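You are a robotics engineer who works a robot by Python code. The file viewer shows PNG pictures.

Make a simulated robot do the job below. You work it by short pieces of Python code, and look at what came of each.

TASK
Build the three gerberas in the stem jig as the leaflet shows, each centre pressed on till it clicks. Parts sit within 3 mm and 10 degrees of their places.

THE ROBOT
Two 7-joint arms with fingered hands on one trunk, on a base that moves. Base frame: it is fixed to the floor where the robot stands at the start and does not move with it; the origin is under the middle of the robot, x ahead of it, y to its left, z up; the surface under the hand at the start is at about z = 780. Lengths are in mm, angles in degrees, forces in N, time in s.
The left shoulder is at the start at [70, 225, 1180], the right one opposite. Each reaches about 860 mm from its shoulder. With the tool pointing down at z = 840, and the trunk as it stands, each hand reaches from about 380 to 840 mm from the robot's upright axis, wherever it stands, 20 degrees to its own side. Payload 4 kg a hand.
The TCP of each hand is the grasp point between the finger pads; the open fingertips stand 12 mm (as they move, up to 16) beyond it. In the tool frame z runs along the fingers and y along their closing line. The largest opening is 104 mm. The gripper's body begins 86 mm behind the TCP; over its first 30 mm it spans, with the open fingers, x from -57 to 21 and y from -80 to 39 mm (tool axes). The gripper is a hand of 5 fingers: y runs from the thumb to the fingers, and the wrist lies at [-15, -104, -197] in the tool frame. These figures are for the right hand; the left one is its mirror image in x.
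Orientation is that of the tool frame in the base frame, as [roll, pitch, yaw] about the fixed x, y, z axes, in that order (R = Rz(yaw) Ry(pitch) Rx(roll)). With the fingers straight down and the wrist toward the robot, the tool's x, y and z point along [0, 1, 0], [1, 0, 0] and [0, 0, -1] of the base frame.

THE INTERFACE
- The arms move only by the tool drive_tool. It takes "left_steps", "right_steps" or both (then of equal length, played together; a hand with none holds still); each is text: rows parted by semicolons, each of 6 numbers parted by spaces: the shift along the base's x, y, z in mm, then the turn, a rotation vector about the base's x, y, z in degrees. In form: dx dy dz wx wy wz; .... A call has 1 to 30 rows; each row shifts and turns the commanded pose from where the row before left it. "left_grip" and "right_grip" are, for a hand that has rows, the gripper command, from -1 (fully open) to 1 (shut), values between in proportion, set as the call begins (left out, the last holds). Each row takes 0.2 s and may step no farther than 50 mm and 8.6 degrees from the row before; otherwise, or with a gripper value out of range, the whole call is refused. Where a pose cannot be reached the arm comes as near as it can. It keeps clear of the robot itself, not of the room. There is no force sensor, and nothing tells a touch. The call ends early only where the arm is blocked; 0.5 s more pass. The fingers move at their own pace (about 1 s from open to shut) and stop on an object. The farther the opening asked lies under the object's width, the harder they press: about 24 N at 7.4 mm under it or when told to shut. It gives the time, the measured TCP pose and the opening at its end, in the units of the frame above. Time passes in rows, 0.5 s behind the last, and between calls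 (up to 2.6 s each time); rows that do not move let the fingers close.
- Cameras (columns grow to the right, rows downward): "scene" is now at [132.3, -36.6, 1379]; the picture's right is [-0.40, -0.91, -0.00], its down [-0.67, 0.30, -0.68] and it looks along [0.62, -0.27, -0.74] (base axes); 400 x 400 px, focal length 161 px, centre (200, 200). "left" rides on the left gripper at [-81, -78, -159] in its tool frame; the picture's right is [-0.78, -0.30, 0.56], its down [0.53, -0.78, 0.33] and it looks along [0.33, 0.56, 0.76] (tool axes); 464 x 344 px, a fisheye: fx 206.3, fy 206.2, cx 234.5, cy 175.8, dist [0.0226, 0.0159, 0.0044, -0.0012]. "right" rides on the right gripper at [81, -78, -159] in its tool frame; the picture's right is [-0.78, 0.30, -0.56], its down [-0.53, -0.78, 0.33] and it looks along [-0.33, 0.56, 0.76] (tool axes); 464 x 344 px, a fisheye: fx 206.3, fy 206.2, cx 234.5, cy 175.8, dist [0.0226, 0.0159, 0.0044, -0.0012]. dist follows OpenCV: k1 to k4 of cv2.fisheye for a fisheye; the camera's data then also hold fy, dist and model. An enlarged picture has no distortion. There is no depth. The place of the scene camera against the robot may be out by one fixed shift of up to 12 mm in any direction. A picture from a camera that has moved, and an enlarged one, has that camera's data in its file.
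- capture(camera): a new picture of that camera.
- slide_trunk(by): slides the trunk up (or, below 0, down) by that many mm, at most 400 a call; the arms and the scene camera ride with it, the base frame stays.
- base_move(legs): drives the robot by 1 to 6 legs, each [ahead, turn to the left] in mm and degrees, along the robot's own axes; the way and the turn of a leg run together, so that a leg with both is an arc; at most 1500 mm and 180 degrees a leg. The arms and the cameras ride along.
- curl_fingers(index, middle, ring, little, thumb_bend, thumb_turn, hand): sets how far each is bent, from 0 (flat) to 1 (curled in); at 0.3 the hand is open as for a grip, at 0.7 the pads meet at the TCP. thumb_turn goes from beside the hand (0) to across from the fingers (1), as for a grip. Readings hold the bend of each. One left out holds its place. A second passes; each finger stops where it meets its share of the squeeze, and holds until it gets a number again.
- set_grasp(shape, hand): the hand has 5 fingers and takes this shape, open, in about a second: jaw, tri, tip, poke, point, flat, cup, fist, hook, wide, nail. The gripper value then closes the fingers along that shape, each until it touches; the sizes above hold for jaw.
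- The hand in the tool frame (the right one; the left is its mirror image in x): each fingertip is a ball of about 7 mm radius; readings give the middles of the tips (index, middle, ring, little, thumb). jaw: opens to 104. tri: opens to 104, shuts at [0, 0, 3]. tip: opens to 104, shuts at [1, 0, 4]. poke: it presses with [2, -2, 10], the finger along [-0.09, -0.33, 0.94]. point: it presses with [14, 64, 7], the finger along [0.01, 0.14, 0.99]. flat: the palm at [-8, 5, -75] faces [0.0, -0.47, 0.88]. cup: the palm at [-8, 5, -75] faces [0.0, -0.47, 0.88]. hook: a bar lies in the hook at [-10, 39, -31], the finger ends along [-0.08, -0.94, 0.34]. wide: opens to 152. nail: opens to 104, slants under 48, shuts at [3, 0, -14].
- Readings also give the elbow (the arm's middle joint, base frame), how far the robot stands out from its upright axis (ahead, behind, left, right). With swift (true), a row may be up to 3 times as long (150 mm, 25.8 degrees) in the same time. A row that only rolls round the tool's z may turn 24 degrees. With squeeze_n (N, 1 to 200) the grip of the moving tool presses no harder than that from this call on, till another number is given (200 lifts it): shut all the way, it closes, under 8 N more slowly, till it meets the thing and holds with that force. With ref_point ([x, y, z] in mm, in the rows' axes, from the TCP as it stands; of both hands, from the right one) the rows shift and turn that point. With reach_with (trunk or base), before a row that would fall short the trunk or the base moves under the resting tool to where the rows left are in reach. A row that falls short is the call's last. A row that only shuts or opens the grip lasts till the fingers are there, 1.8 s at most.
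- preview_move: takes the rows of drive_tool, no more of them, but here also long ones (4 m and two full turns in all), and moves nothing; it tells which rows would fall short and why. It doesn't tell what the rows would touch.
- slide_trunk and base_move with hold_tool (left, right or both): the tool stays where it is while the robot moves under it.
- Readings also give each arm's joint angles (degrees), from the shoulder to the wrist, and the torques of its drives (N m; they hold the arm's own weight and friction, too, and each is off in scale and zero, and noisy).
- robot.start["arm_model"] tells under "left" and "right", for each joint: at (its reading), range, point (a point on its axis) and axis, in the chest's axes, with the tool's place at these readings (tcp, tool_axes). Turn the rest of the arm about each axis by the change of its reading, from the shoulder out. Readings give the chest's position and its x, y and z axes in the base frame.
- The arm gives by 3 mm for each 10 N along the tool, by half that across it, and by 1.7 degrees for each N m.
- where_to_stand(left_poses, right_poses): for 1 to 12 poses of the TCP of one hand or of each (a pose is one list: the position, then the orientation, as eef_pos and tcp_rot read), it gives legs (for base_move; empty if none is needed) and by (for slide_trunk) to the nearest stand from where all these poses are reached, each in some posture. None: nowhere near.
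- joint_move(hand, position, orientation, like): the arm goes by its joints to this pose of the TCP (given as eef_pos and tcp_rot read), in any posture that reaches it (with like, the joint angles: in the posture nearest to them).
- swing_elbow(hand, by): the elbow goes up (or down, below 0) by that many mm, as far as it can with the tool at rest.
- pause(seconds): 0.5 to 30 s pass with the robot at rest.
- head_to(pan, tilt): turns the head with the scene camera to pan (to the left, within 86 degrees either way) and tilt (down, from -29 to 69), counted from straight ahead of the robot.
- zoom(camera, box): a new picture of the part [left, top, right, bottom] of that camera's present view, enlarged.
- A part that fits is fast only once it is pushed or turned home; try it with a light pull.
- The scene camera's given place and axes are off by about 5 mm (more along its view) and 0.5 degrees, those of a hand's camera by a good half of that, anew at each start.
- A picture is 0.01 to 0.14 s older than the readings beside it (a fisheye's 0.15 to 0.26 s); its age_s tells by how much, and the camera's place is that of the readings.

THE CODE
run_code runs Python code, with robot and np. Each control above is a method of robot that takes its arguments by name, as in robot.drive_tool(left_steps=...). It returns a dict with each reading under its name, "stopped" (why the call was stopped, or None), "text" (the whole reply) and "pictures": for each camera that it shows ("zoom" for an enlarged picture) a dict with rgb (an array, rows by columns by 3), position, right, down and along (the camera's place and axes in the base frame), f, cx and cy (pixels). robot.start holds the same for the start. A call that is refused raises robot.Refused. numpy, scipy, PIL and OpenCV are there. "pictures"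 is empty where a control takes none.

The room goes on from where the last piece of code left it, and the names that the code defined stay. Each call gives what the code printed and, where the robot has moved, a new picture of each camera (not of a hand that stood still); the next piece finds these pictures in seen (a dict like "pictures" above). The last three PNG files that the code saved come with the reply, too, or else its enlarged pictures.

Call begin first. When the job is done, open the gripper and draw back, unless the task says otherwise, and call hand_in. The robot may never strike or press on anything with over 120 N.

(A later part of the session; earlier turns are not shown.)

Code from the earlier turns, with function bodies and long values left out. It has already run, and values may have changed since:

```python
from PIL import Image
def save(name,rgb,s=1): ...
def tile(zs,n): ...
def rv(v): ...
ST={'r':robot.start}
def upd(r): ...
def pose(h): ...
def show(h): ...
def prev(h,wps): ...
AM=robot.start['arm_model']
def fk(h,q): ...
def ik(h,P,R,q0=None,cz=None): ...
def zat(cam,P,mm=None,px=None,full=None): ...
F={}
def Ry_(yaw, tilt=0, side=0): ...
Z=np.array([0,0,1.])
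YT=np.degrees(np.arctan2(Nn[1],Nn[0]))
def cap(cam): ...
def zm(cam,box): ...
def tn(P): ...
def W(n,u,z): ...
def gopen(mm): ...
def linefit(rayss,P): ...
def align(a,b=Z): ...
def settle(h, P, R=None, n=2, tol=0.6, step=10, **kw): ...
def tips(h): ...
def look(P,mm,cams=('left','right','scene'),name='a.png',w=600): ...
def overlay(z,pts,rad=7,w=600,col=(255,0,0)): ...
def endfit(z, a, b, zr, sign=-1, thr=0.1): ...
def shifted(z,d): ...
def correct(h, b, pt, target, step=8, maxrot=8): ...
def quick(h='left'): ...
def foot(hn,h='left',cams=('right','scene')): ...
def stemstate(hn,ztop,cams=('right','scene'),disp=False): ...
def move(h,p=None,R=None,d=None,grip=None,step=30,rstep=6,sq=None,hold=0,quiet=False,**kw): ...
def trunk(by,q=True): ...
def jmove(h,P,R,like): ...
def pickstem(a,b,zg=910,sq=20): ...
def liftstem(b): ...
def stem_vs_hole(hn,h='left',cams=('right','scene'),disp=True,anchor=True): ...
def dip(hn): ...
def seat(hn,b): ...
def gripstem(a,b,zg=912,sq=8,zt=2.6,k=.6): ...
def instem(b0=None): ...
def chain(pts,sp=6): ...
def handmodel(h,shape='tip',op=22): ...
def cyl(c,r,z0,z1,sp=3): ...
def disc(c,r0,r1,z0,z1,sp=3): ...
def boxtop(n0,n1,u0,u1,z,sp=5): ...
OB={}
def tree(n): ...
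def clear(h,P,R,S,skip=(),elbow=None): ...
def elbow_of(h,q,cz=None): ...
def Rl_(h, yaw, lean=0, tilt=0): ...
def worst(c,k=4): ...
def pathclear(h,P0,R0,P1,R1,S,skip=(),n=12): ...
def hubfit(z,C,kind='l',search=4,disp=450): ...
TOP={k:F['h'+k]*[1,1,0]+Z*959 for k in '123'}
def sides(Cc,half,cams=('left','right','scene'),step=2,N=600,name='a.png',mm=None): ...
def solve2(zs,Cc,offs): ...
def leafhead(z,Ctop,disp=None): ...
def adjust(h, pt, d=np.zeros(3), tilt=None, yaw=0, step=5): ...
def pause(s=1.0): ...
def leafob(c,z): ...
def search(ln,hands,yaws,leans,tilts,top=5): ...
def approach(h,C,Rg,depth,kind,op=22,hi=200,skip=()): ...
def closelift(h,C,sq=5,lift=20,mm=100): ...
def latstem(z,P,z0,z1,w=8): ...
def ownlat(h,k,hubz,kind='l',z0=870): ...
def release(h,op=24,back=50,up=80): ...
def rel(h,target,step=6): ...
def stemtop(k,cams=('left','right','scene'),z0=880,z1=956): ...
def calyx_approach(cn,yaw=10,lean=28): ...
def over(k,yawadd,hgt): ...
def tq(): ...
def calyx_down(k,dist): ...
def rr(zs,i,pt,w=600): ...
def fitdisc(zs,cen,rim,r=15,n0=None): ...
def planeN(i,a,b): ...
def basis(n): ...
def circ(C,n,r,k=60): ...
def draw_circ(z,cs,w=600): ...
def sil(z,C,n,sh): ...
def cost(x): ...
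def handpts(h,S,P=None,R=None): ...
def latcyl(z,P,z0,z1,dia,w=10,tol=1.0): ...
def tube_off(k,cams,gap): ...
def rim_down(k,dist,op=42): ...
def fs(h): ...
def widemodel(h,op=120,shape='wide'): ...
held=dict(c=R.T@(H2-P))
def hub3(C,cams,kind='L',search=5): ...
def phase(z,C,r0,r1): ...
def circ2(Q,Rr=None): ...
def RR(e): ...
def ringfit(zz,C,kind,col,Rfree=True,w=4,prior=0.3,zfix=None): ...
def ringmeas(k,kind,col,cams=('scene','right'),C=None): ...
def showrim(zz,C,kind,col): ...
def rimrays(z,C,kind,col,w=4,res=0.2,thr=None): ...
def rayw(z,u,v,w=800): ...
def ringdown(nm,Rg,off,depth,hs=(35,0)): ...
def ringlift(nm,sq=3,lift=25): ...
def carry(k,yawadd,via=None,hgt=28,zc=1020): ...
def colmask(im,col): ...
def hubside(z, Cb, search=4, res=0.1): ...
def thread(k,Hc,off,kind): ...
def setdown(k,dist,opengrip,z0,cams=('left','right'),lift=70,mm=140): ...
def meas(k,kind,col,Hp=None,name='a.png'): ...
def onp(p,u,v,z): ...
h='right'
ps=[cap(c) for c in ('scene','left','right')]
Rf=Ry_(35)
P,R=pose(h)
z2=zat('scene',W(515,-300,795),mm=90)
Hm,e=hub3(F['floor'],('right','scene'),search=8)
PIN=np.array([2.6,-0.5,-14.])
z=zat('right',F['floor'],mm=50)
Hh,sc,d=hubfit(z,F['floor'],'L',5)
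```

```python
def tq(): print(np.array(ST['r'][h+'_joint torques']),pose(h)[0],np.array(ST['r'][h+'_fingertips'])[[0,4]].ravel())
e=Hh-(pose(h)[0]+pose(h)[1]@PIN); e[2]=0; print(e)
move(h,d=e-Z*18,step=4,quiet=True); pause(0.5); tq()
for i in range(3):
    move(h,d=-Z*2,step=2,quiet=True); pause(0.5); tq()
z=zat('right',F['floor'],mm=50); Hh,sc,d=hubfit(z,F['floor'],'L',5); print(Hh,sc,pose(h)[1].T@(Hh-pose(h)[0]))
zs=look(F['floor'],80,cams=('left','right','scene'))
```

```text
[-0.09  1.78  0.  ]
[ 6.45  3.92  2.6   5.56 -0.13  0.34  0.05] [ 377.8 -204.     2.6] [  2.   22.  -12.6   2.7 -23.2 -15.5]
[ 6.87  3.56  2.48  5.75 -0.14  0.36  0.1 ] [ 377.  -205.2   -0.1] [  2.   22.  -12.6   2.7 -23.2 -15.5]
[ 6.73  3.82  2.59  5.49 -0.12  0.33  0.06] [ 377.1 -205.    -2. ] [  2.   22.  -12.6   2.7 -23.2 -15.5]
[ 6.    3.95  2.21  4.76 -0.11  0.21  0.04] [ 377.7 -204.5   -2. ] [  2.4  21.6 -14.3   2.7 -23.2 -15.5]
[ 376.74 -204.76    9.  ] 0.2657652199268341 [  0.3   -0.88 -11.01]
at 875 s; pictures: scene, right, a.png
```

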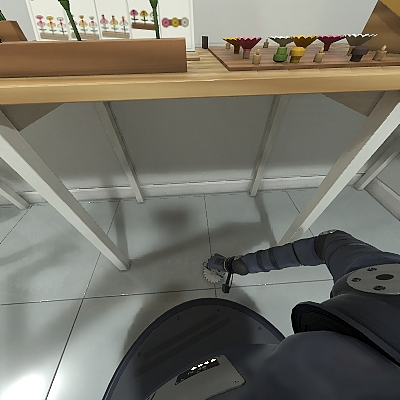

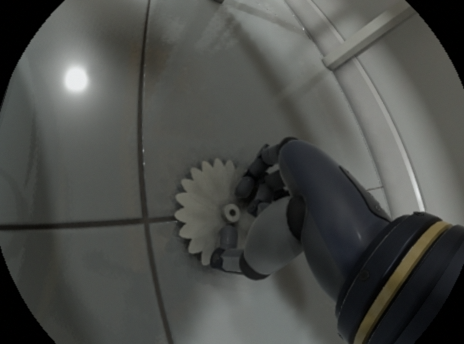

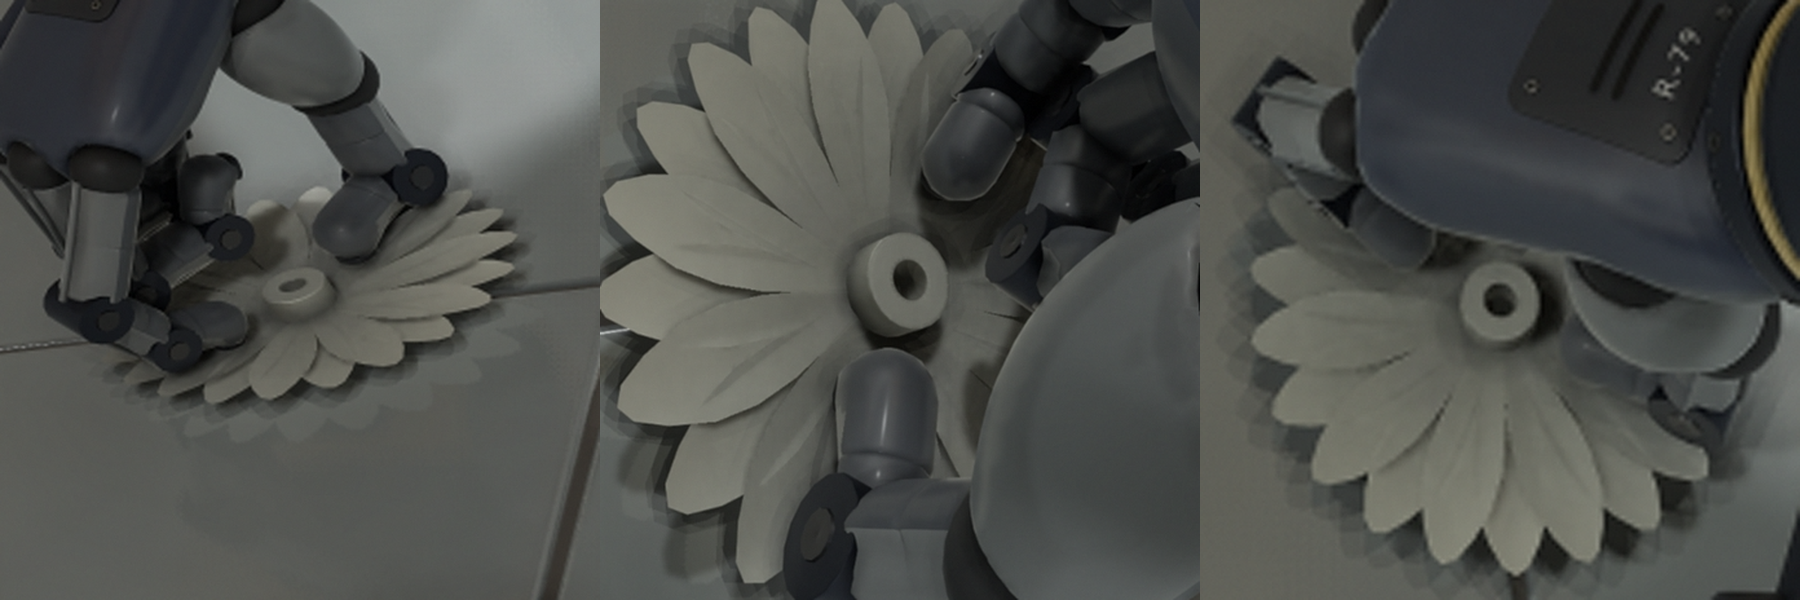

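```python
move(h,d=Z*45,step=8,quiet=True); pause(0.5)
r=upd(robot.set_grasp(shape='tri',hand=h)); move(h,grip=-1,hold=4,quiet=True); pause(0.8); fs(h); print(ST['r'][h+'_fingertips'])
z=zat('right',F['floor'],mm=50); Hh,sc,d=hubfit(z,F['floor'],'L',8); print(Hh,sc)
zz={c:zat(c,Hh,mm=135) for c in ('right','scene','left')}
def colmask(im,col):
    im=im.astype(float); r,g,b=im[...,0],im[...,1],im[...,2]; s=r+g+b+1
    if col=='p': return ((r-g)/s>0.1)&((b-g)/s>0.0)
    if col=='y': return ((r-b)/s>0.28)&((g-b)/s>0.205)
    if col=='w': return (s>330)&((r-b)/s<0.05)&((r-b)/s>-0.012)
    if col=='f': return ((r-b)/s>0.028)&(s>200)
save('a.png',tile([np.array(Image.fromarray(z['rgb']).resize((600,600))) for z in zz.values()],3))
im=zz['right']['rgb']; print([im[j,i] for j,i in ((230,150),(150,230),(20,20),(440,30),(300,200))])
```

```text
tri [0.31, 0.31, 0.95, 0.96, 0.3, 0.97] [  9.3  57.6   4.5  -9.2  58.8   4.6 -25.   -7.4 -55.6 -36.5  -7.7 -61.3  -0.2 -58.4   2. ] 102.2
[[9.3, 57.6, 4.5], [-9.2, 58.8, 4.6], [-25.0, -7.4, -55.6], [-36.5, -7.7, -61.3], [-0.2, -58.4, 2.0]]
[ 374.84 -203.26    9.  ] 0.2730507254600525
[array([115, 116, 105], dtype=uint8), array([106, 107,  97], dtype=uint8), array([52, 49, 45], dtype=uint8), array([80, 84, 81], dtype=uint8), array([126, 126, 117], dtype=uint8)]
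at 880 s; pictures: scene, right, a.png
```

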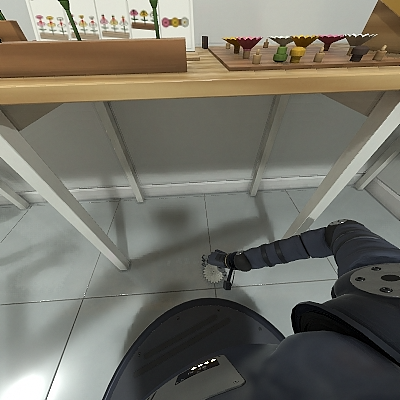

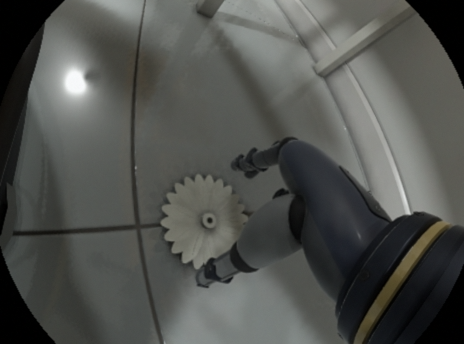

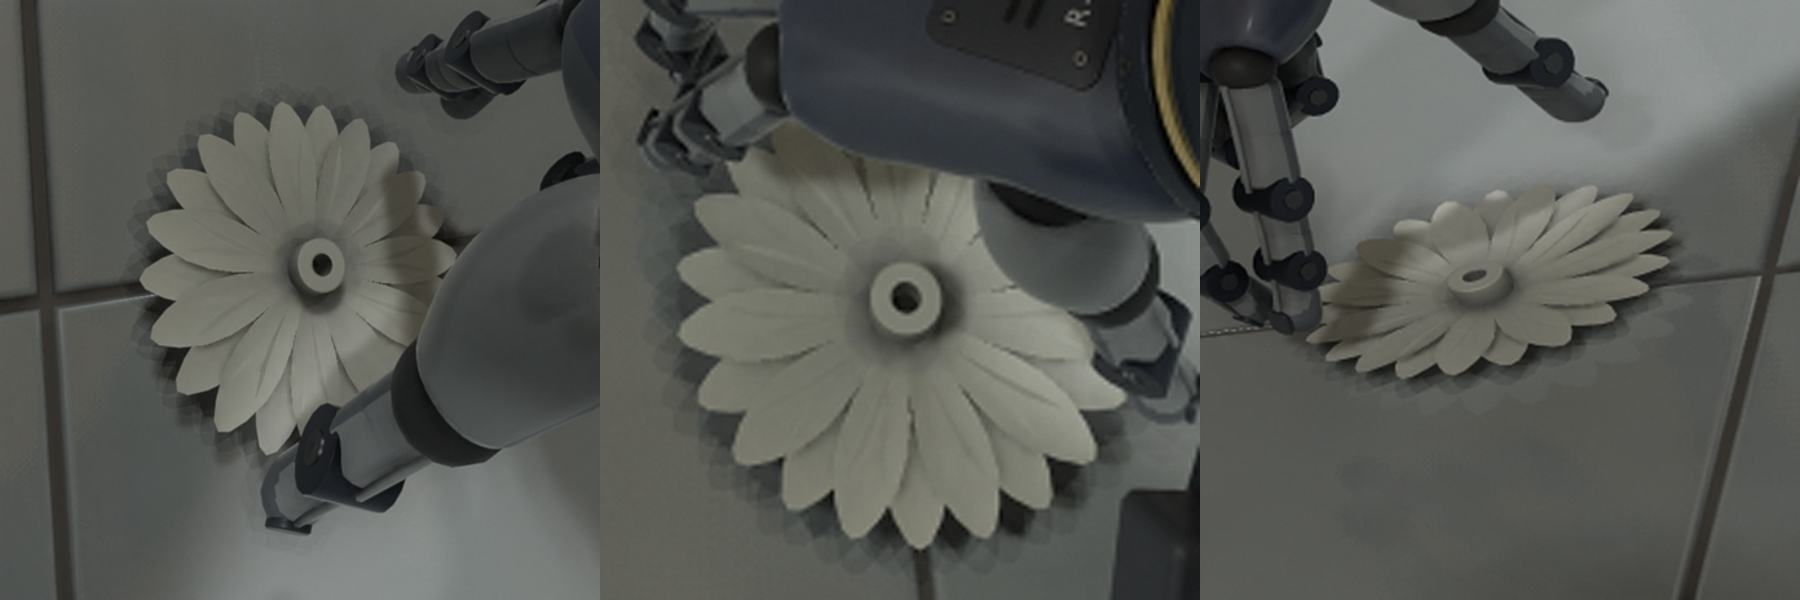

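```python
Rf=Ry_(35,1.2); F['floor']=Hh.copy()
move(h,R=Rf,quiet=True); rel(h,np.r_[Hh[:2],30]-Rf@[0,0.2,0],step=5)
z=zat('right',F['floor'],mm=50); Hh,sc,d=hubfit(z,F['floor'],'L',5); print(Hh,sc); F['floor']=Hh.copy()
e=Hh-pose(h)[0]-Rf@[0,0.2,20]; e[2]=0; print(e)
move(h,d=e-Z*(pose(h)[0][2]-16),step=3,quiet=True); pause(0.5); tq()
z=zat('right',F['floor'],mm=50); Hh,sc,d=hubfit(z,F['floor'],'L',5); print(Hh,sc,pose(h)[1].T@(Hh-pose(h)[0]))
zs=look(F['floor'],135,cams=('left','right','scene'))
```

```text
right miss [-0.58  2.53 -0.3 ]
[ 376.19 -203.91    9.  ] 0.27051734924316406
[ 0.68 -3.47  0.  ]
[ 6.75  3.74  2.68  5.95 -0.19  0.34  0.05] [ 377.  -205.5   16.4] [  9.3  57.6   4.5  -0.2 -58.4   2. ]
[ 375.34 -203.36    9.  ] 0.2656272351741791 [ 2.72 -0.28  7.39]
at 884 s; pictures: scene, right, a.png
```

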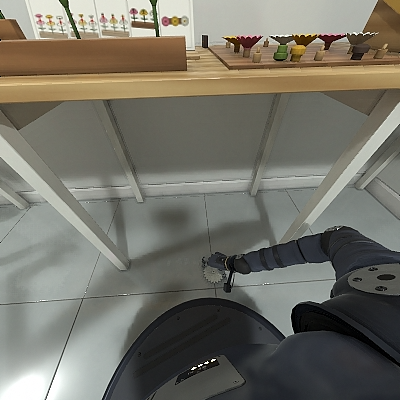

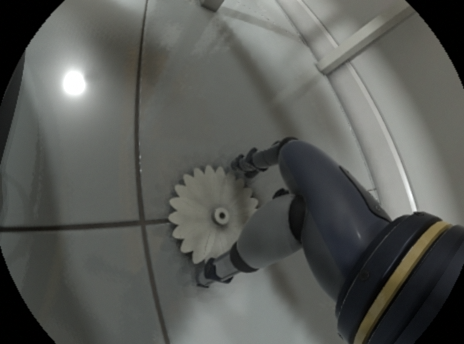

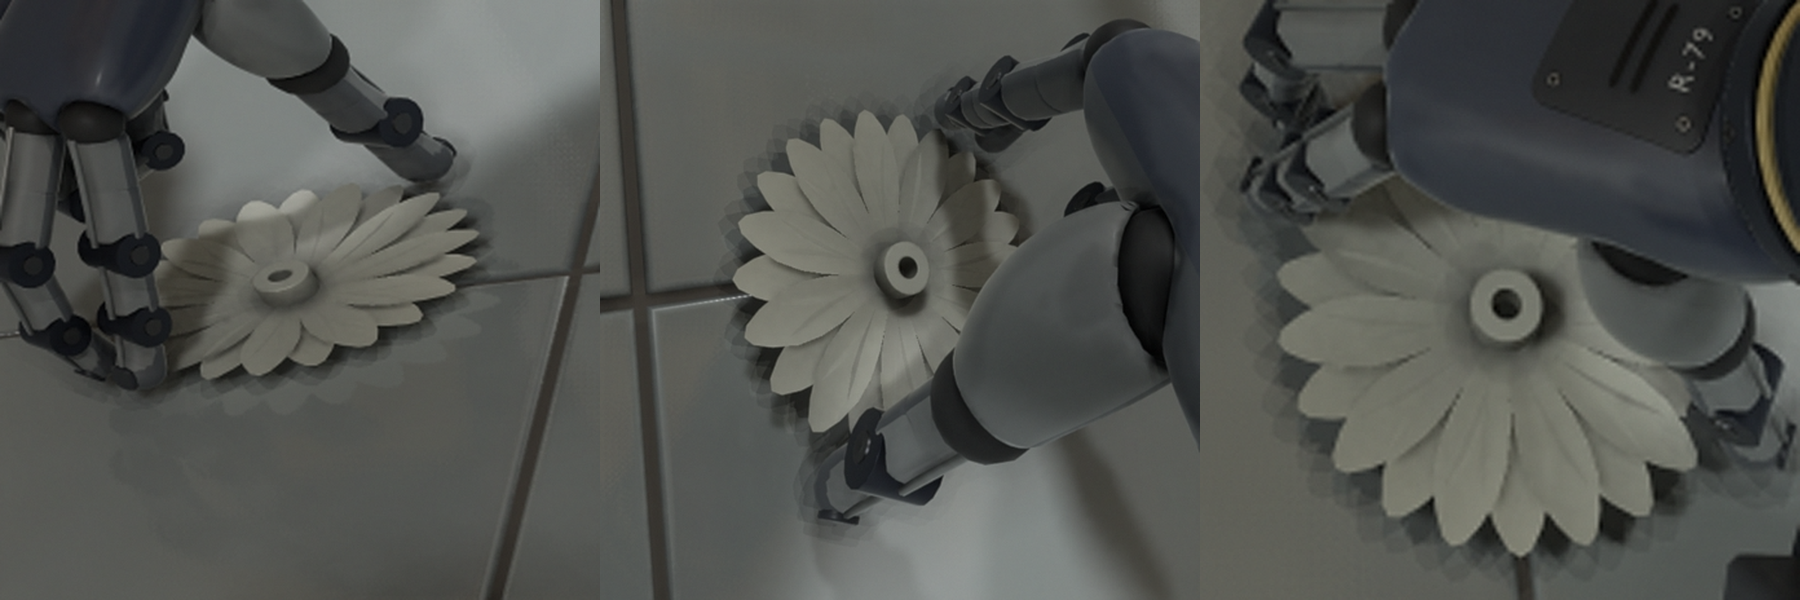

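```python
move(h,d=Rf@[2.2,-0.3,0]*[1,1,0]-Z*3,step=2,quiet=True); pause(0.5); tq()
for i in range(3):
    move(h,d=-Z*1.5,step=2,quiet=True); pause(0.5); tq()
z=zat('right',F['floor'],mm=50); Hh,sc,d=hubfit(z,F['floor'],'L',5); print(Hh,sc,pose(h)[1].T@(Hh-pose(h)[0]))
zs=look(F['floor'],135,cams=('left','right','scene'))
```

```text
[ 6.88  4.3   2.94  5.71 -0.19  0.28  0.1 ] [ 375.1 -204.3   13.3] [  9.3  57.6   4.5  -0.2 -58.4   2. ]
[ 6.41  3.63  2.81  5.61 -0.18  0.32  0.09] [ 374.9 -203.9   12.3] [  9.3  57.6   4.5  -0.2 -58.4   2. ]
[ 6.39  3.97  2.84  5.52 -0.16  0.33  0.06] [ 374.  -204.1   11.2] [  9.3  57.6   4.5  -0.2 -58.4   2. ]
[ 5.96  3.57  2.51  4.92 -0.12  0.33  0.08] [ 374.4 -204.    11.4] [  9.3  57.6   4.5  -0.1 -60.2   1.3]
[ 376.94 -203.56    9.  ] 0.1947614699602127 [-1.09  2.27  2.46]
at 888 s; pictures: scene, right, a.png
```

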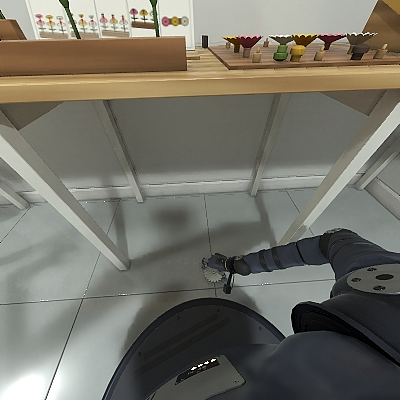

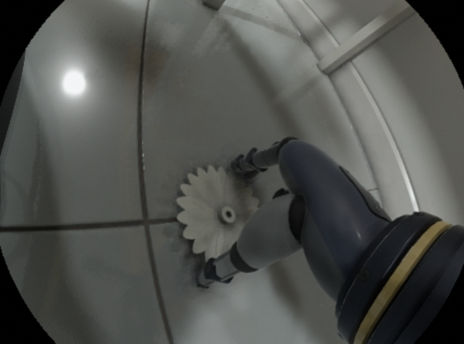

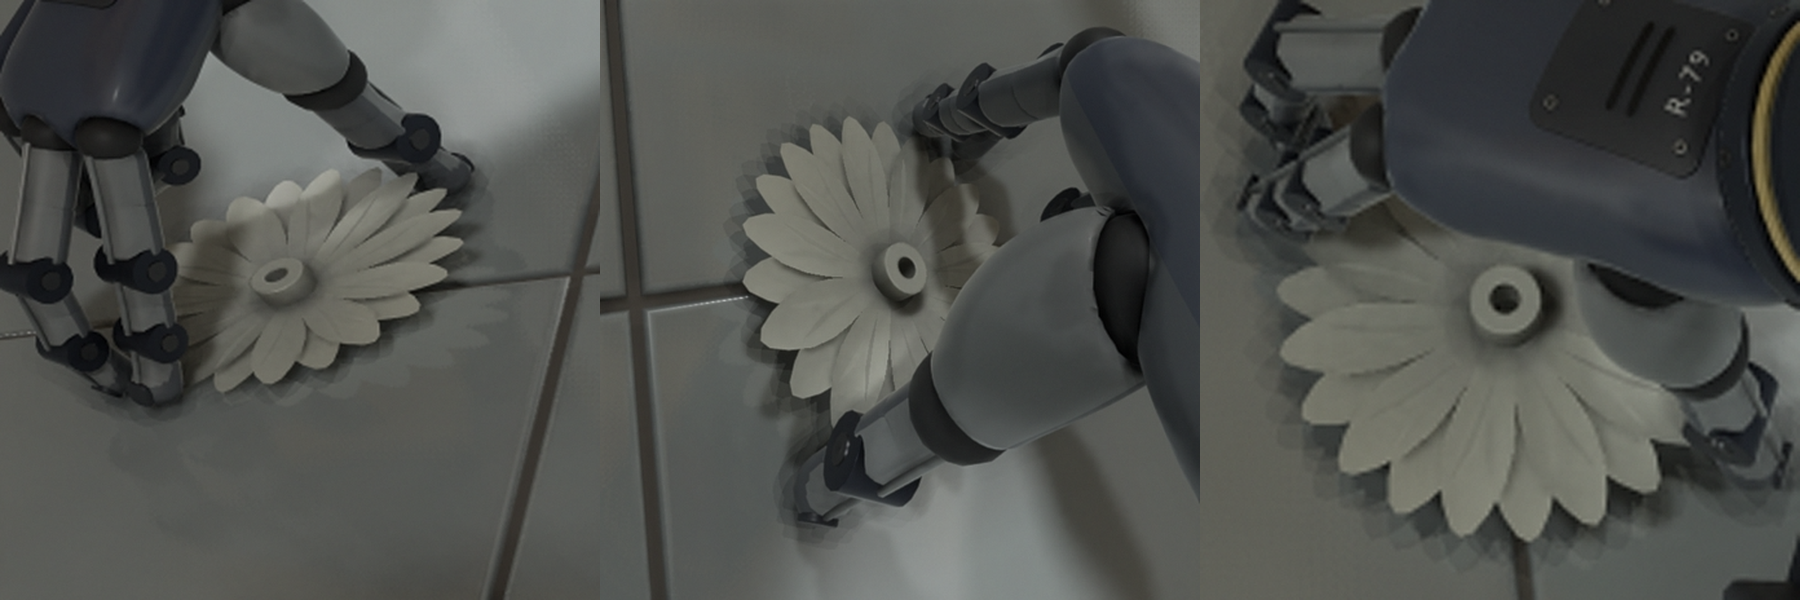

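```python
move(h,d=Z*1.0,step=2,quiet=True); move(h,d=Rf@[-0.3,3.0,0]*[1,1,0],step=1,quiet=True); pause(0.6); tq()
z=zat('right',F['floor'],mm=50); Hh,sc,d=hubfit(z,F['floor'],'L',5); print(Hh,sc,pose(h)[1].T@(Hh-pose(h)[0]))
zs=look(F['floor'],135,cams=('left','right','scene'))
```

```text
[ 6.22  3.75  2.68  5.64 -0.24  0.24  0.08] [ 377.4 -202.6   10.1] [  8.9  57.3   2.7   1.3 -58.6   1.4]
[ 378.44 -202.56    9.  ] 0.22756756842136383 [-0.56  0.85  1.12]
at 891 s; pictures: scene, right, a.png
```

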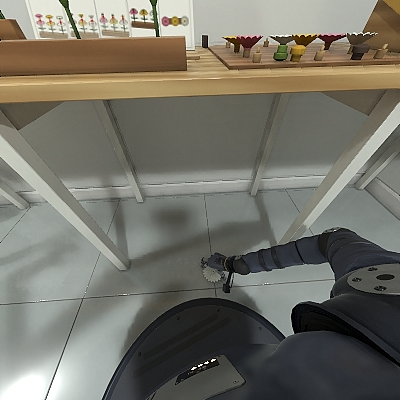

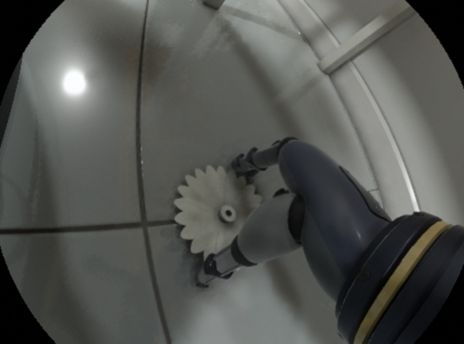

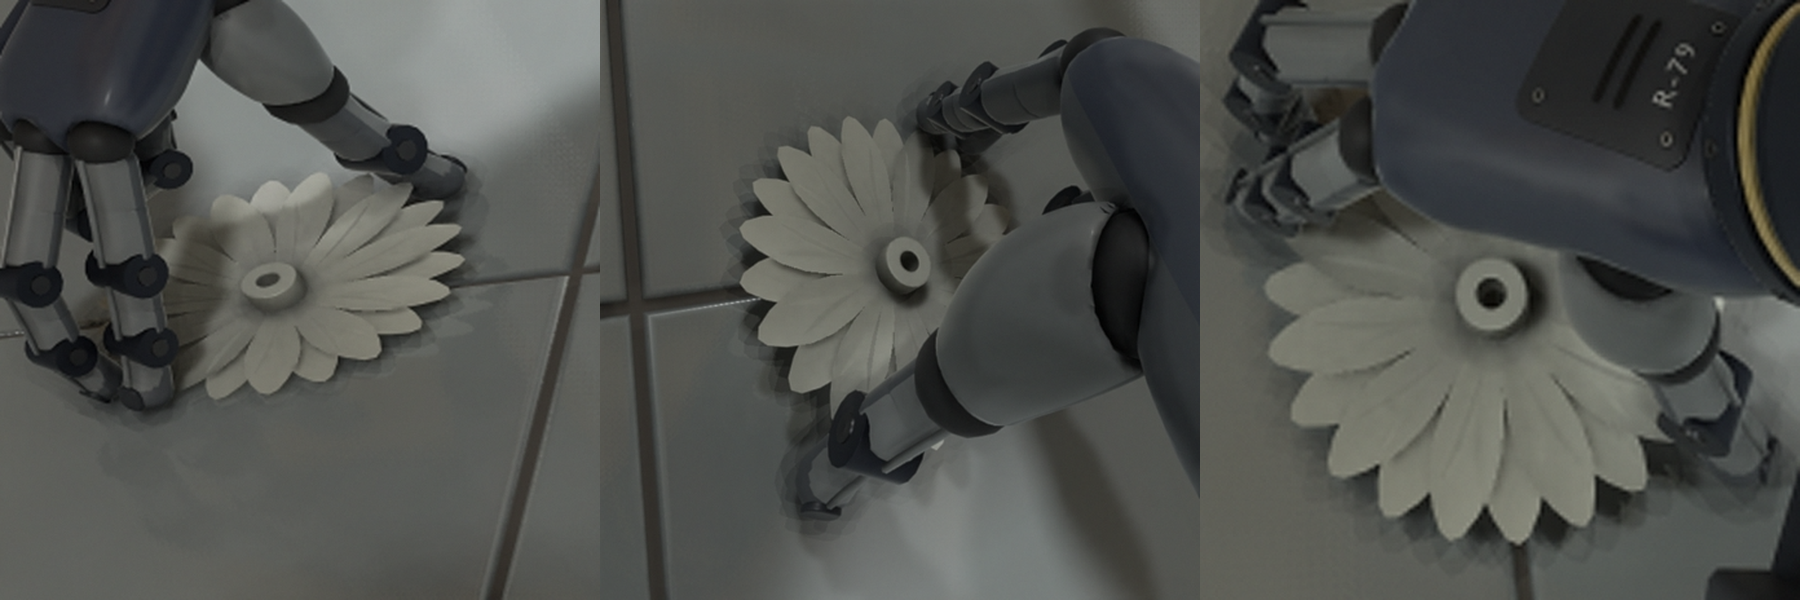

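```python
move(h,d=Z*4,step=1,quiet=True); move(h,d=Z*20,step=4,quiet=True); pause(0.8); tq()
zs=look(F['floor']+Z*5,135,cams=('left','right','scene'))
def Rup(psi,pitch=0):
    # thumb on top, fingers pointing along heading psi; pitch>0 points them down
    z=np.array([np.cos(np.radians(psi)),np.sin(np.radians(psi)),0]); y=-Z; R=np.c_[np.cross(y,z),y,z]
    return rv(np.cross(Z,z)*pitch)@R
def ikall(h,P,R,cz=None,n=14,seed=0):
    rg=np.array(AM[h]['range']); rng=np.random.default_rng(seed); out=[]
    for i in range(n):
        q,e,m=ik(h,np.array(P,float),R,q0=rg[:,0]+(rg[:,1]-rg[:,0])*rng.uniform(.2,.8,7),cz=cz)
        if e<1 and not any(np.abs(q-o[0]).max()<12 for o in out):
            c=np.array(ST['r']['chest position']); el=elbow_of(h,q)+(Z*(cz-c[2]) if cz else 0); out.append((q,m,np.round(el)))
    return sorted(out,key=lambda o:-o[1])
print(ST['r']['left_joint angles'],ST['r']['chest position'])
for P,psi in (((480,-25,90),-55),((480,0,110),-40)):
    print(P,psi); [print('  ',o) for o in ikall('left',P,Rup(psi))]
for psi in (-50,-30,-10):
    P=TOP['3']-Z*30-38*Rup(psi)[:,2]; print(P,psi); [print('  ',o) for o in ikall('left',P,Rup(psi),cz=1300)]
```

```text
[ 6.74  3.68  2.79  5.69 -0.17  0.34  0.12] [ 377.6 -203.1   33.1] [  8.9  57.3   2.7  -0.1 -59.9   2.2]
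[-4.6, 59.5, 13.4, 80.8, 143.6, -85.2, -87.4] [0.6, -0.2, 635.6]
(480, -25, 90) -55
   (array([ 36.,  25., -95.,  75., -35., -10., -95.]), 48, array([250., 346., 386.]))
   (array([   8.,   16.,  -46.,   74., -126.,   21.,  -44.]), 38, array([129., 302., 320.]))
   (array([  1.,   7., -29.,  75.,  54., -31., 121.]), 30, array([ 94., 256., 307.]))
(480, 0, 110) -40
   (array([  29.,   28.,  -88.,   84.,  -28.,  -27., -102.]), 51, array([217., 362., 373.]))
   (array([ 35.,  28., -97.,  84., 149.,  30.,  89.]), 15, array([241., 362., 388.]))
   (array([  -8.,    1.,  -21.,   84., -150.,   29.,  -40.]), 14, array([ 43., 224., 306.]))
[ 488.66 -104.12  929.  ] -50
   (array([  54.,   23., -100.,  103.,    4.,  -41., -115.]), 41, array([ 320.,  336., 1114.]))
   (array([ -2.,  -7., -28., 103.,  15., -56., 152.]), 16, array([ 77., 175., 973.]))
   (array([   8.,    7.,  -43.,  103., -164.,   51.,   -6.]), 0, array([131., 252., 976.]))
[ 480.17 -114.23  929.  ] -30
   (array([  41.,   13.,  -90.,  102.,   -8.,  -65., -109.]), 36, array([ 284.,  280., 1054.]))
   (array([ 10.,   3., -56., 102., 164.,  58.,  33.]), 0, array([139., 226., 977.]))
   (array([-12., -20., -31., 102., -17., -48., 172.]), 0, array([ 23., 102., 997.]))
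[ 475.66 -126.63  929.  ] -10
   (array([  29.,   -1.,  -81.,   92.,  -22.,  -81., -106.]), 22, array([ 233.,  199., 1013.]))
   (array([  8.,  -9., -59.,  92., 142.,  69.,  53.]), 14, array([126., 156., 981.]))
   (array([  71.,  -10., -124.,   92., -164.,   84.,  120.]), 0, array([ 371.,  151., 1185.]))
at 894 s; pictures: scene, right, a.png
```

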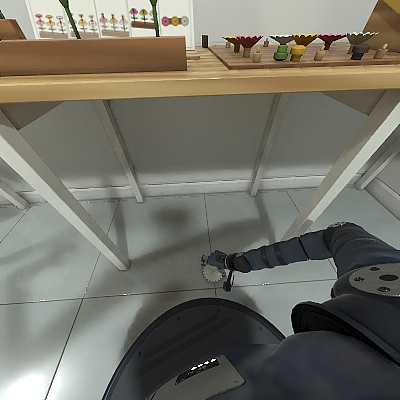

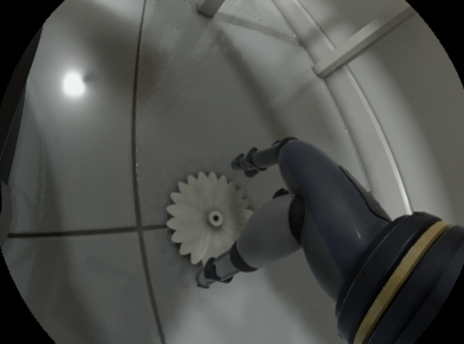

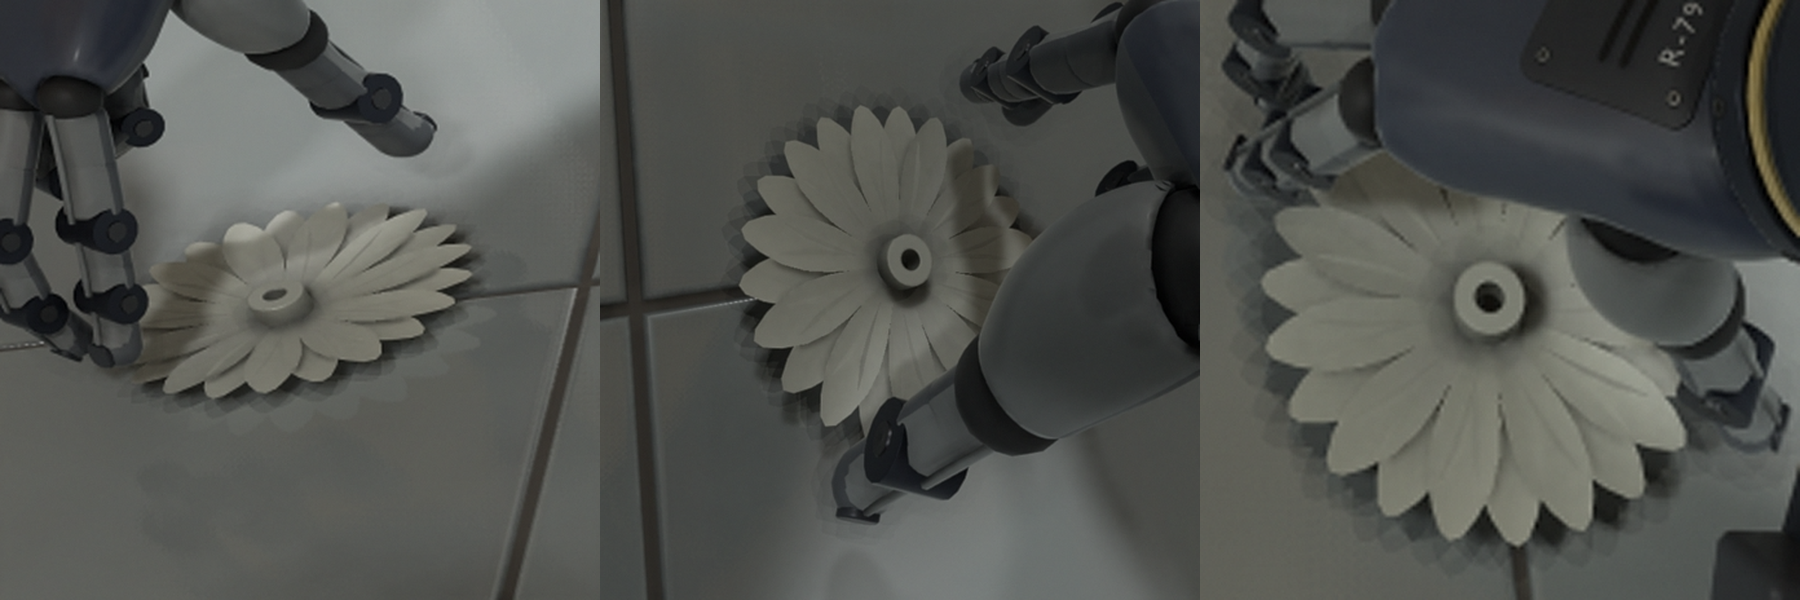

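```python
p=cap('scene')
z=zm('scene',[90,230,160,300]); z2=zm('scene',[250,220,320,290]); save('a.png',tile([z['rgb'],z2['rgb']],2))
print(onp(p,124,269,0),onp(p,130,265,0),onp(p,117,266,0))
LEG=[W(485,394,0),W(485,-403,0)]
OB['legs']=[np.array(L)+[dx,dy,zz_] for L in LEG for dx in (-25,0,25) for dy in (-25,0,25) for zz_ in np.arange(0,745,15)]
def armpts(h,q,cz=None):
    c=np.array(ST['r']['chest position'],float); 
    if cz: c[2]=cz
    P,R=fk(h,q); P=P+c; el=elbow_of(h,q)+Z*(c[2]-ST['r']['chest position'][2]); wr=P+R@np.array([15 if h=='left' else -15,-104,-197])
    cam=P+R@np.array([-81 if h=='left' else 81,-78,-159])
    return P,R,el,wr,cam
def legclear(h,q,op=40):
    P,R,el,wr,cam=armpts(h,q); S_=handmodel(h,'tri',op); c=clear(h,P,R,S_,elbow=el)
    return round(c['legs']),np.round(P),'wrist r %.0f z %.0f'%(np.hypot(*wr[:2]),wr[2]),'elb',np.round(el),'cam',np.round(cam)
q0=np.array(ST['r']['left_joint angles'])
way=[((330,400,300),-50),((400,200,220),-65),((450,60,130),-55),((480,0,110),-45)]
q=[29,28,-88,84,-28,-27,-102]; qs=[]
for P,psi in way[::-1]:
    q,e,m=ik('left',np.array(P,float),Rup(psi),q0=q); qs.append(q); print(P,psi,q,e,m,legclear('left',q))
qa=qs[-1]
for t in np.linspace(0,1,9): print(round(t,2),legclear('left',q0+(qa-q0)*t))
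```

```text
[575.4  204.13   0.  ] [583.73 173.44  -0.  ] [606.02 235.64   0.  ]
(480, 0, 110) -45 [  32.   29.  -91.   84.  -27.  -22. -101.] 0.0 52 (127, array([476.,  -5., 110.]), 'wrist r 350 z 215', 'elb', array([228., 367., 382.]), 'cam', array([421., 166., 187.]))
(450, 60, 130) -55 [ 36.  43. -95.  92. -36. -10. -95.] 0.0 52 (123, array([450.,  62., 132.]), 'wrist r 390 z 236', 'elb', array([219., 435., 428.]), 'cam', array([425., 239., 209.]))
(400, 200, 220) -65 [  4.  68. -50. 106. -62.  22. -83.] 0.0 38 (153, array([397., 206., 215.]), 'wrist r 482 z 322', 'elb', array([ 93., 525., 499.]), 'cam', array([404., 383., 295.]))
(330, 400, 300) -50 [  44.  102. -103.  108.   10.   33. -142.] 0.0 30 (274, array([331., 394., 300.]), 'wrist r 572 z 403', 'elb', array([ 33., 552., 668.]), 'cam', array([293., 569., 377.]))
0.0 (187, array([431., 398., 419.]), 'wrist r 712 z 473', 'elb', array([ 77., 512., 471.]), 'cam', array([298., 531., 467.]))
0.12 (164, array([472., 402., 342.]), 'wrist r 694 z 476', 'elb', array([ 94., 523., 495.]), 'cam', array([331., 498., 435.]))
0.25 (175, array([500., 441., 290.]), 'wrist r 676 z 472', 'elb', array([105., 533., 522.]), 'cam', array([347., 497., 397.]))
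0.38 (198, array([521., 489., 273.]), 'wrist r 657 z 462', 'elb', array([109., 542., 550.]), 'cam', array([355., 522., 368.]))
0.5 (216, array([535., 520., 282.]), 'wrist r 639 z 448', 'elb', array([106., 548., 577.]), 'cam', array([361., 560., 359.]))
0.62 (235, array([532., 520., 300.]), 'wrist r 623 z 434', 'elb', array([ 97., 553., 604.]), 'cam', array([363., 592., 364.]))
0.75 (244, array([500., 492., 308.]), 'wrist r 607 z 422', 'elb', array([ 81., 555., 629.]), 'cam', array([357., 605., 375.]))
0.88 (240, array([433., 446., 305.]), 'wrist r 591 z 411', 'elb', array([ 59., 555., 651.]), 'cam', array([335., 597., 380.]))
1.0 (274, array([331., 394., 300.]), 'wrist r 572 z 403', 'elb', array([ 33., 552., 668.]), 'cam', array([293., 569., 377.]))
at 894 s; pictures: a.png
```

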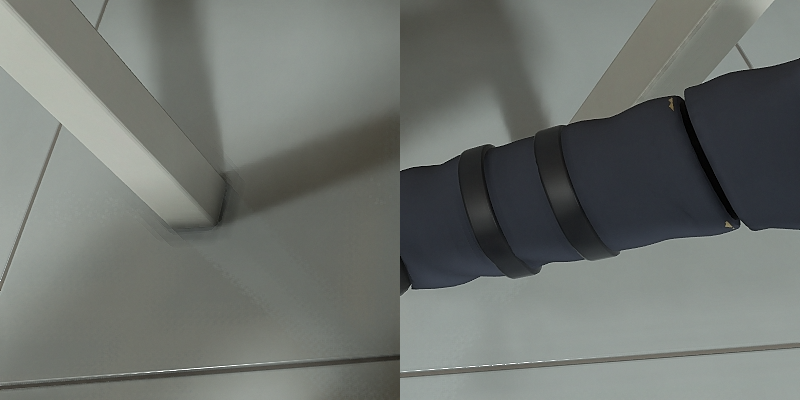

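```python
for P,psi in (((440,130,220),-40),((430,200,250),-30),((430,250,260),-25)):
    qa,e,m=ik('left',np.array(P,float),Rup(psi),q0=[25,45,-85,100,-25,-30,-105]); print(P,psi,qa,e,m)
    for t in np.linspace(0,1,7): print('  ',round(t,2),legclear('left',q0+(qa-q0)*t))
```

```text
(440, 130, 220) -40 [  31.   58.  -87.  116.  -20.  -27. -106.] 0.0 28
   0.0 (187, array([431., 398., 419.]), 'wrist r 712 z 473', 'elb', array([ 77., 512., 471.]), 'cam', array([298., 531., 467.]))
   0.17 (154, array([439., 369., 289.]), 'wrist r 667 z 439', 'elb', array([ 94., 508., 466.]), 'cam', array([321., 473., 403.]))
   0.33 (135, array([444., 372., 201.]), 'wrist r 614 z 406', 'elb', array([111., 504., 464.]), 'cam', array([328., 438., 344.]))
   0.5 (119, array([468., 369., 164.]), 'wrist r 555 z 377', 'elb', array([127., 501., 463.]), 'cam', array([338., 419., 301.]))
   0.67 (95, array([497., 325., 167.]), 'wrist r 492 z 353', 'elb', array([143., 498., 464.]), 'cam', array([356., 397., 281.]))
   0.83 (55, array([496., 234., 191.]), 'wrist r 428 z 335', 'elb', array([157., 496., 467.]), 'cam', array([372., 355., 281.]))
   1.0 (125, array([435., 124., 220.]), 'wrist r 367 z 324', 'elb', array([170., 494., 472.]), 'cam', array([367., 290., 297.]))
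(430, 200, 250) -30 [  20.   68.  -76.  123.  -23.  -31. -100.] 0.0 21
   0.0 (187, array([431., 398., 419.]), 'wrist r 712 z 473', 'elb', array([ 77., 512., 471.]), 'cam', array([298., 531., 467.]))
   0.17 (166, array([431., 380., 294.]), 'wrist r 668 z 449', 'elb', array([ 89., 513., 475.]), 'cam', array([315., 480., 413.]))
   0.33 (159, array([429., 398., 212.]), 'wrist r 617 z 423', 'elb', array([100., 515., 479.]), 'cam', array([316., 453., 361.]))
   0.5 (156, array([447., 411., 182.]), 'wrist r 559 z 396', 'elb', array([108., 516., 484.]), 'cam', array([318., 444., 324.]))
   0.67 (141, array([473., 383., 188.]), 'wrist r 498 z 373', 'elb', array([115., 518., 490.]), 'cam', array([326., 432., 307.]))
   0.83 (105, array([474., 304., 213.]), 'wrist r 436 z 357', 'elb', array([120., 521., 497.]), 'cam', array([335., 402., 308.]))
   1.0 (126, array([425., 198., 244.]), 'wrist r 378 z 351', 'elb', array([123., 524., 504.]), 'cam', array([329., 348., 323.]))
(430, 250, 260) -25 [ 14.  74. -69. 124. -27. -30. -93.] 0.0 20
   0.0 (187, array([431., 398., 419.]), 'wrist r 712 z 473', 'elb', array([ 77., 512., 471.]), 'cam', array([298., 531., 467.]))
   0.17 (173, array([429., 390., 296.]), 'wrist r 671 z 455', 'elb', array([ 86., 516., 480.]), 'cam', array([313., 485., 419.]))
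   0.33 (175, array([427., 422., 219.]), 'wrist r 623 z 433', 'elb', array([ 94., 520., 489.]), 'cam', array([312., 464., 370.]))
   0.5 (176, array([445., 447., 196.]), 'wrist r 569 z 408', 'elb', array([ 99., 524., 499.]), 'cam', array([311., 462., 336.]))
   0.67 (167, array([472., 426., 208.]), 'wrist r 512 z 386', 'elb', array([103., 529., 509.]), 'cam', array([317., 458., 321.]))
   0.83 (136, array([476., 352., 233.]), 'wrist r 455 z 370', 'elb', array([104., 533., 520.]), 'cam', array([325., 435., 323.]))
   1.0 (124, array([430., 247., 259.]), 'wrist r 401 z 363', 'elb', array([104., 537., 532.]), 'cam', array([320., 388., 337.]))
at 894 s; pictures: none, as the robot has not moved
```

```python
P=np.array([410,270,270.]); qa,e,m=ik('left',P,Rup(-25),q0=[14,74,-69,124,-27,-30,-93]); print(qa,e,m)
move('left',grip=gopen(44),hold=2,quiet=True)
jmove('left',P,Rup(-25),qa)
prev('left',[(np.array([440,100,170.]),Rup(-45)),(np.array([470,10,110.]),Rup(-50))])
```

```text
[  7.  80. -65. 126. -34. -28. -85.] 0.0 18
left t 900.9 pos [410.4 270.1 269.5] err [ 0.4  0.1 -0.5] rerr [0.31 0.19 0.  ] open 40.4 q [  6.  80. -63. 126. -33. -28. -86.]
every row is in reach
left fingertips at the last pose, as now bent (base frame): [[479.0, 13.0, 81.0], [466.0, 1.0, 81.0], [415.0, 37.0, 117.0], [402.0, 34.0, 118.0], [472.0, 8.0, 140.0]]
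at 901 s; pictures: scene, left
```

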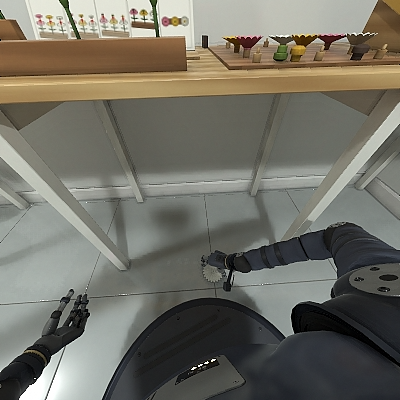

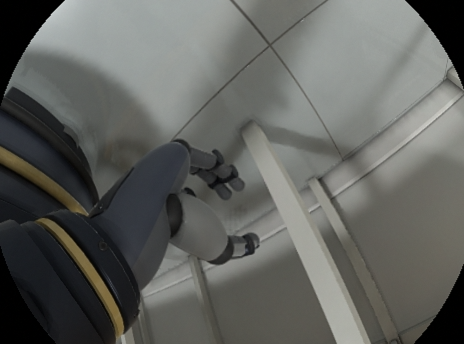

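```python
PH=np.array([445,-55,95.]); RHl=Rup(-55)
prev('left',[(np.array([440,100,170.]),Rup(-45)),(PH,RHl)])
move('left',np.array([440,100,170.]),Rup(-45),step=20,quiet=True); move('left',PH,RHl,step=15); fs('left')
h='right'
r=upd(robot.set_grasp(shape='wide',hand=h)); move(h,grip=-0.48,hold=4,quiet=True); pause(0.5); fs(h)
z=zat('right',F['floor'],mm=50); Hh,sc,d=hubfit(z,F['floor'],'L',6); print(Hh,sc); F['floor']=Hh.copy()
Rf=Rl_('right',35-YT,5,1.5); move(h,R=Rf,quiet=True)
rel(h,np.r_[Hh[:2],7+12]-Rf@[-4.5,-1,3.6],step=5)
z=zat('right',F['floor'],mm=50); Hh,sc,d=hubfit(z,F['floor'],'L',5); print(Hh,sc,pose(h)[1].T@(Hh-pose(h)[0])); tq()
zs=look(F['floor']+Z*5,150,cams=('left','right','scene'))
```

```text
every row is in reach
left fingertips at the last pose, as now bent (base frame): [[455.0, -53.0, 66.0], [440.0, -63.0, 66.0], [392.0, -23.0, 102.0], [379.0, -25.0, 103.0], [447.0, -57.0, 125.0]]
left t 906.0 pos [444.6 -54.5  94.4] err [-0.4  0.5 -0.6] rerr [-0.14  0.02  0.4 ] open 40.4 q [  28.   24.  -88.   79.  -21.  -15. -117.]
tri [0.53, 0.53, 0.95, 0.96, 0.54, 1.0] [ -9.4  28.8   4.4   9.2  28.6   4.   25.4  -7.  -55.9  37.   -8.6 -63.1   0.  -30.    3.5] 40.4
wide [0.29, 0.28, 0.27, 0.25, 0.38, 0.97] [  5.9  62.6   0.7 -11.   63.7   1.8 -26.5  64.8  -2.3 -43.   62.3 -21.9   0.3 -63.8  -1.1] 111.7
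[ 378.64 -202.16    9.  ] 0.2674535810947418
right miss [ 0.4   0.72 -0.3 ]
[ 379.19 -201.81    9.  ] 0.2709275782108307 [-5.43 -1.46 13.25]
[ 6.93  3.96  2.98  5.55 -0.13  0.47  0.03] [ 377.6 -197.7   22.7] [  5.9  62.6   0.7   0.3 -63.8  -1.1]
at 912 s; pictures: scene, right, left, a.png
```

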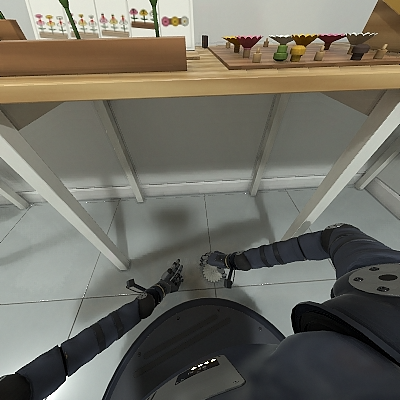

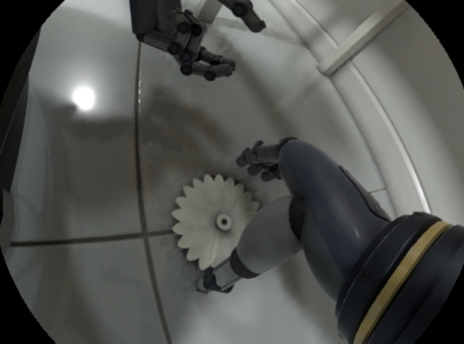

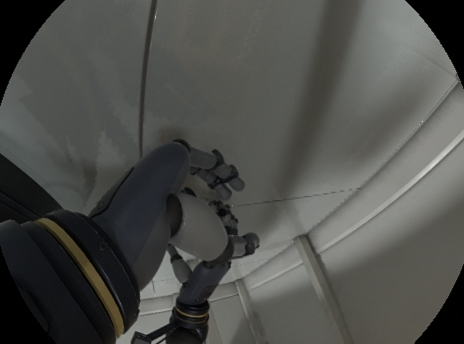

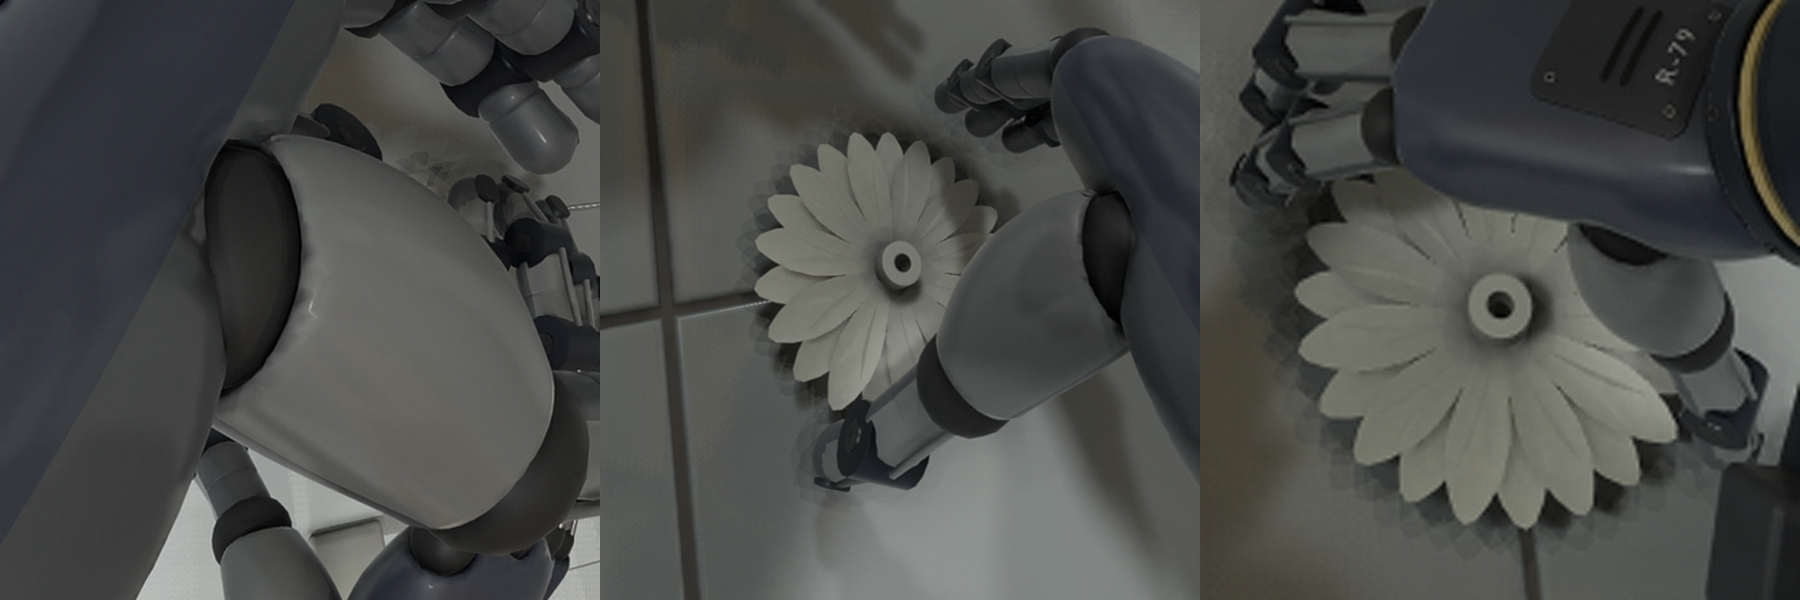

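```python
move(h,d=-Z*12+Rf@[-0.8,-0.6,0]*[1,1,0],step=3,quiet=True); pause(0.5); tq()
move(h,grip=1,sq=3,hold=6,quiet=True); pause(0.6); fs(h); tq()
P,R=pose(h); held.clear(); held.update(c=R.T@(Hh-P)); print(held)
move(h,d=Z*15,step=4,quiet=True); pause(0.6); fs(h)
C=pose(h)[0]+pose(h)[1]@held['c']
z=zat('right',C,mm=50); Hh2,sc,d=hubfit(z,C,'L',6); print(Hh2-C,sc)
zs=look(C,150,cams=('right','scene'),w=700)
```

```text
[ 6.64  3.7   2.9   5.59 -0.12  0.42  0.06] [ 377.7 -199.9   11.2] [  5.9  62.6   0.7   0.3 -63.8  -1.1]
wide [0.33, 0.35, 0.38, 0.4, 0.34, 0.98] [  5.8  54.    3.9 -11.9  53.2   4.1 -28.8  49.    0.2 -42.2  48.4 -13.2  -0.1 -57.5   1.5] 93.6
[ 6.19  3.41  2.97  5.   -0.11  0.42  0.05] [ 376.1 -199.3   11.6] [  5.8  54.    3.9  -0.1 -57.5   1.5]
{'c': array([-4.04,  1.02,  2.29])}
wide [0.34, 0.35, 0.39, 0.4, 0.36, 0.98] [  6.4  51.7   5.6 -11.1  52.1   4.7 -27.7  48.4  -0.2 -42.2  48.4 -13.2  -1.3 -51.8   3.2] 91.3
[1.35 2.35 0.  ] 0.20623542368412018
at 918 s; pictures: scene, right, a.png
```

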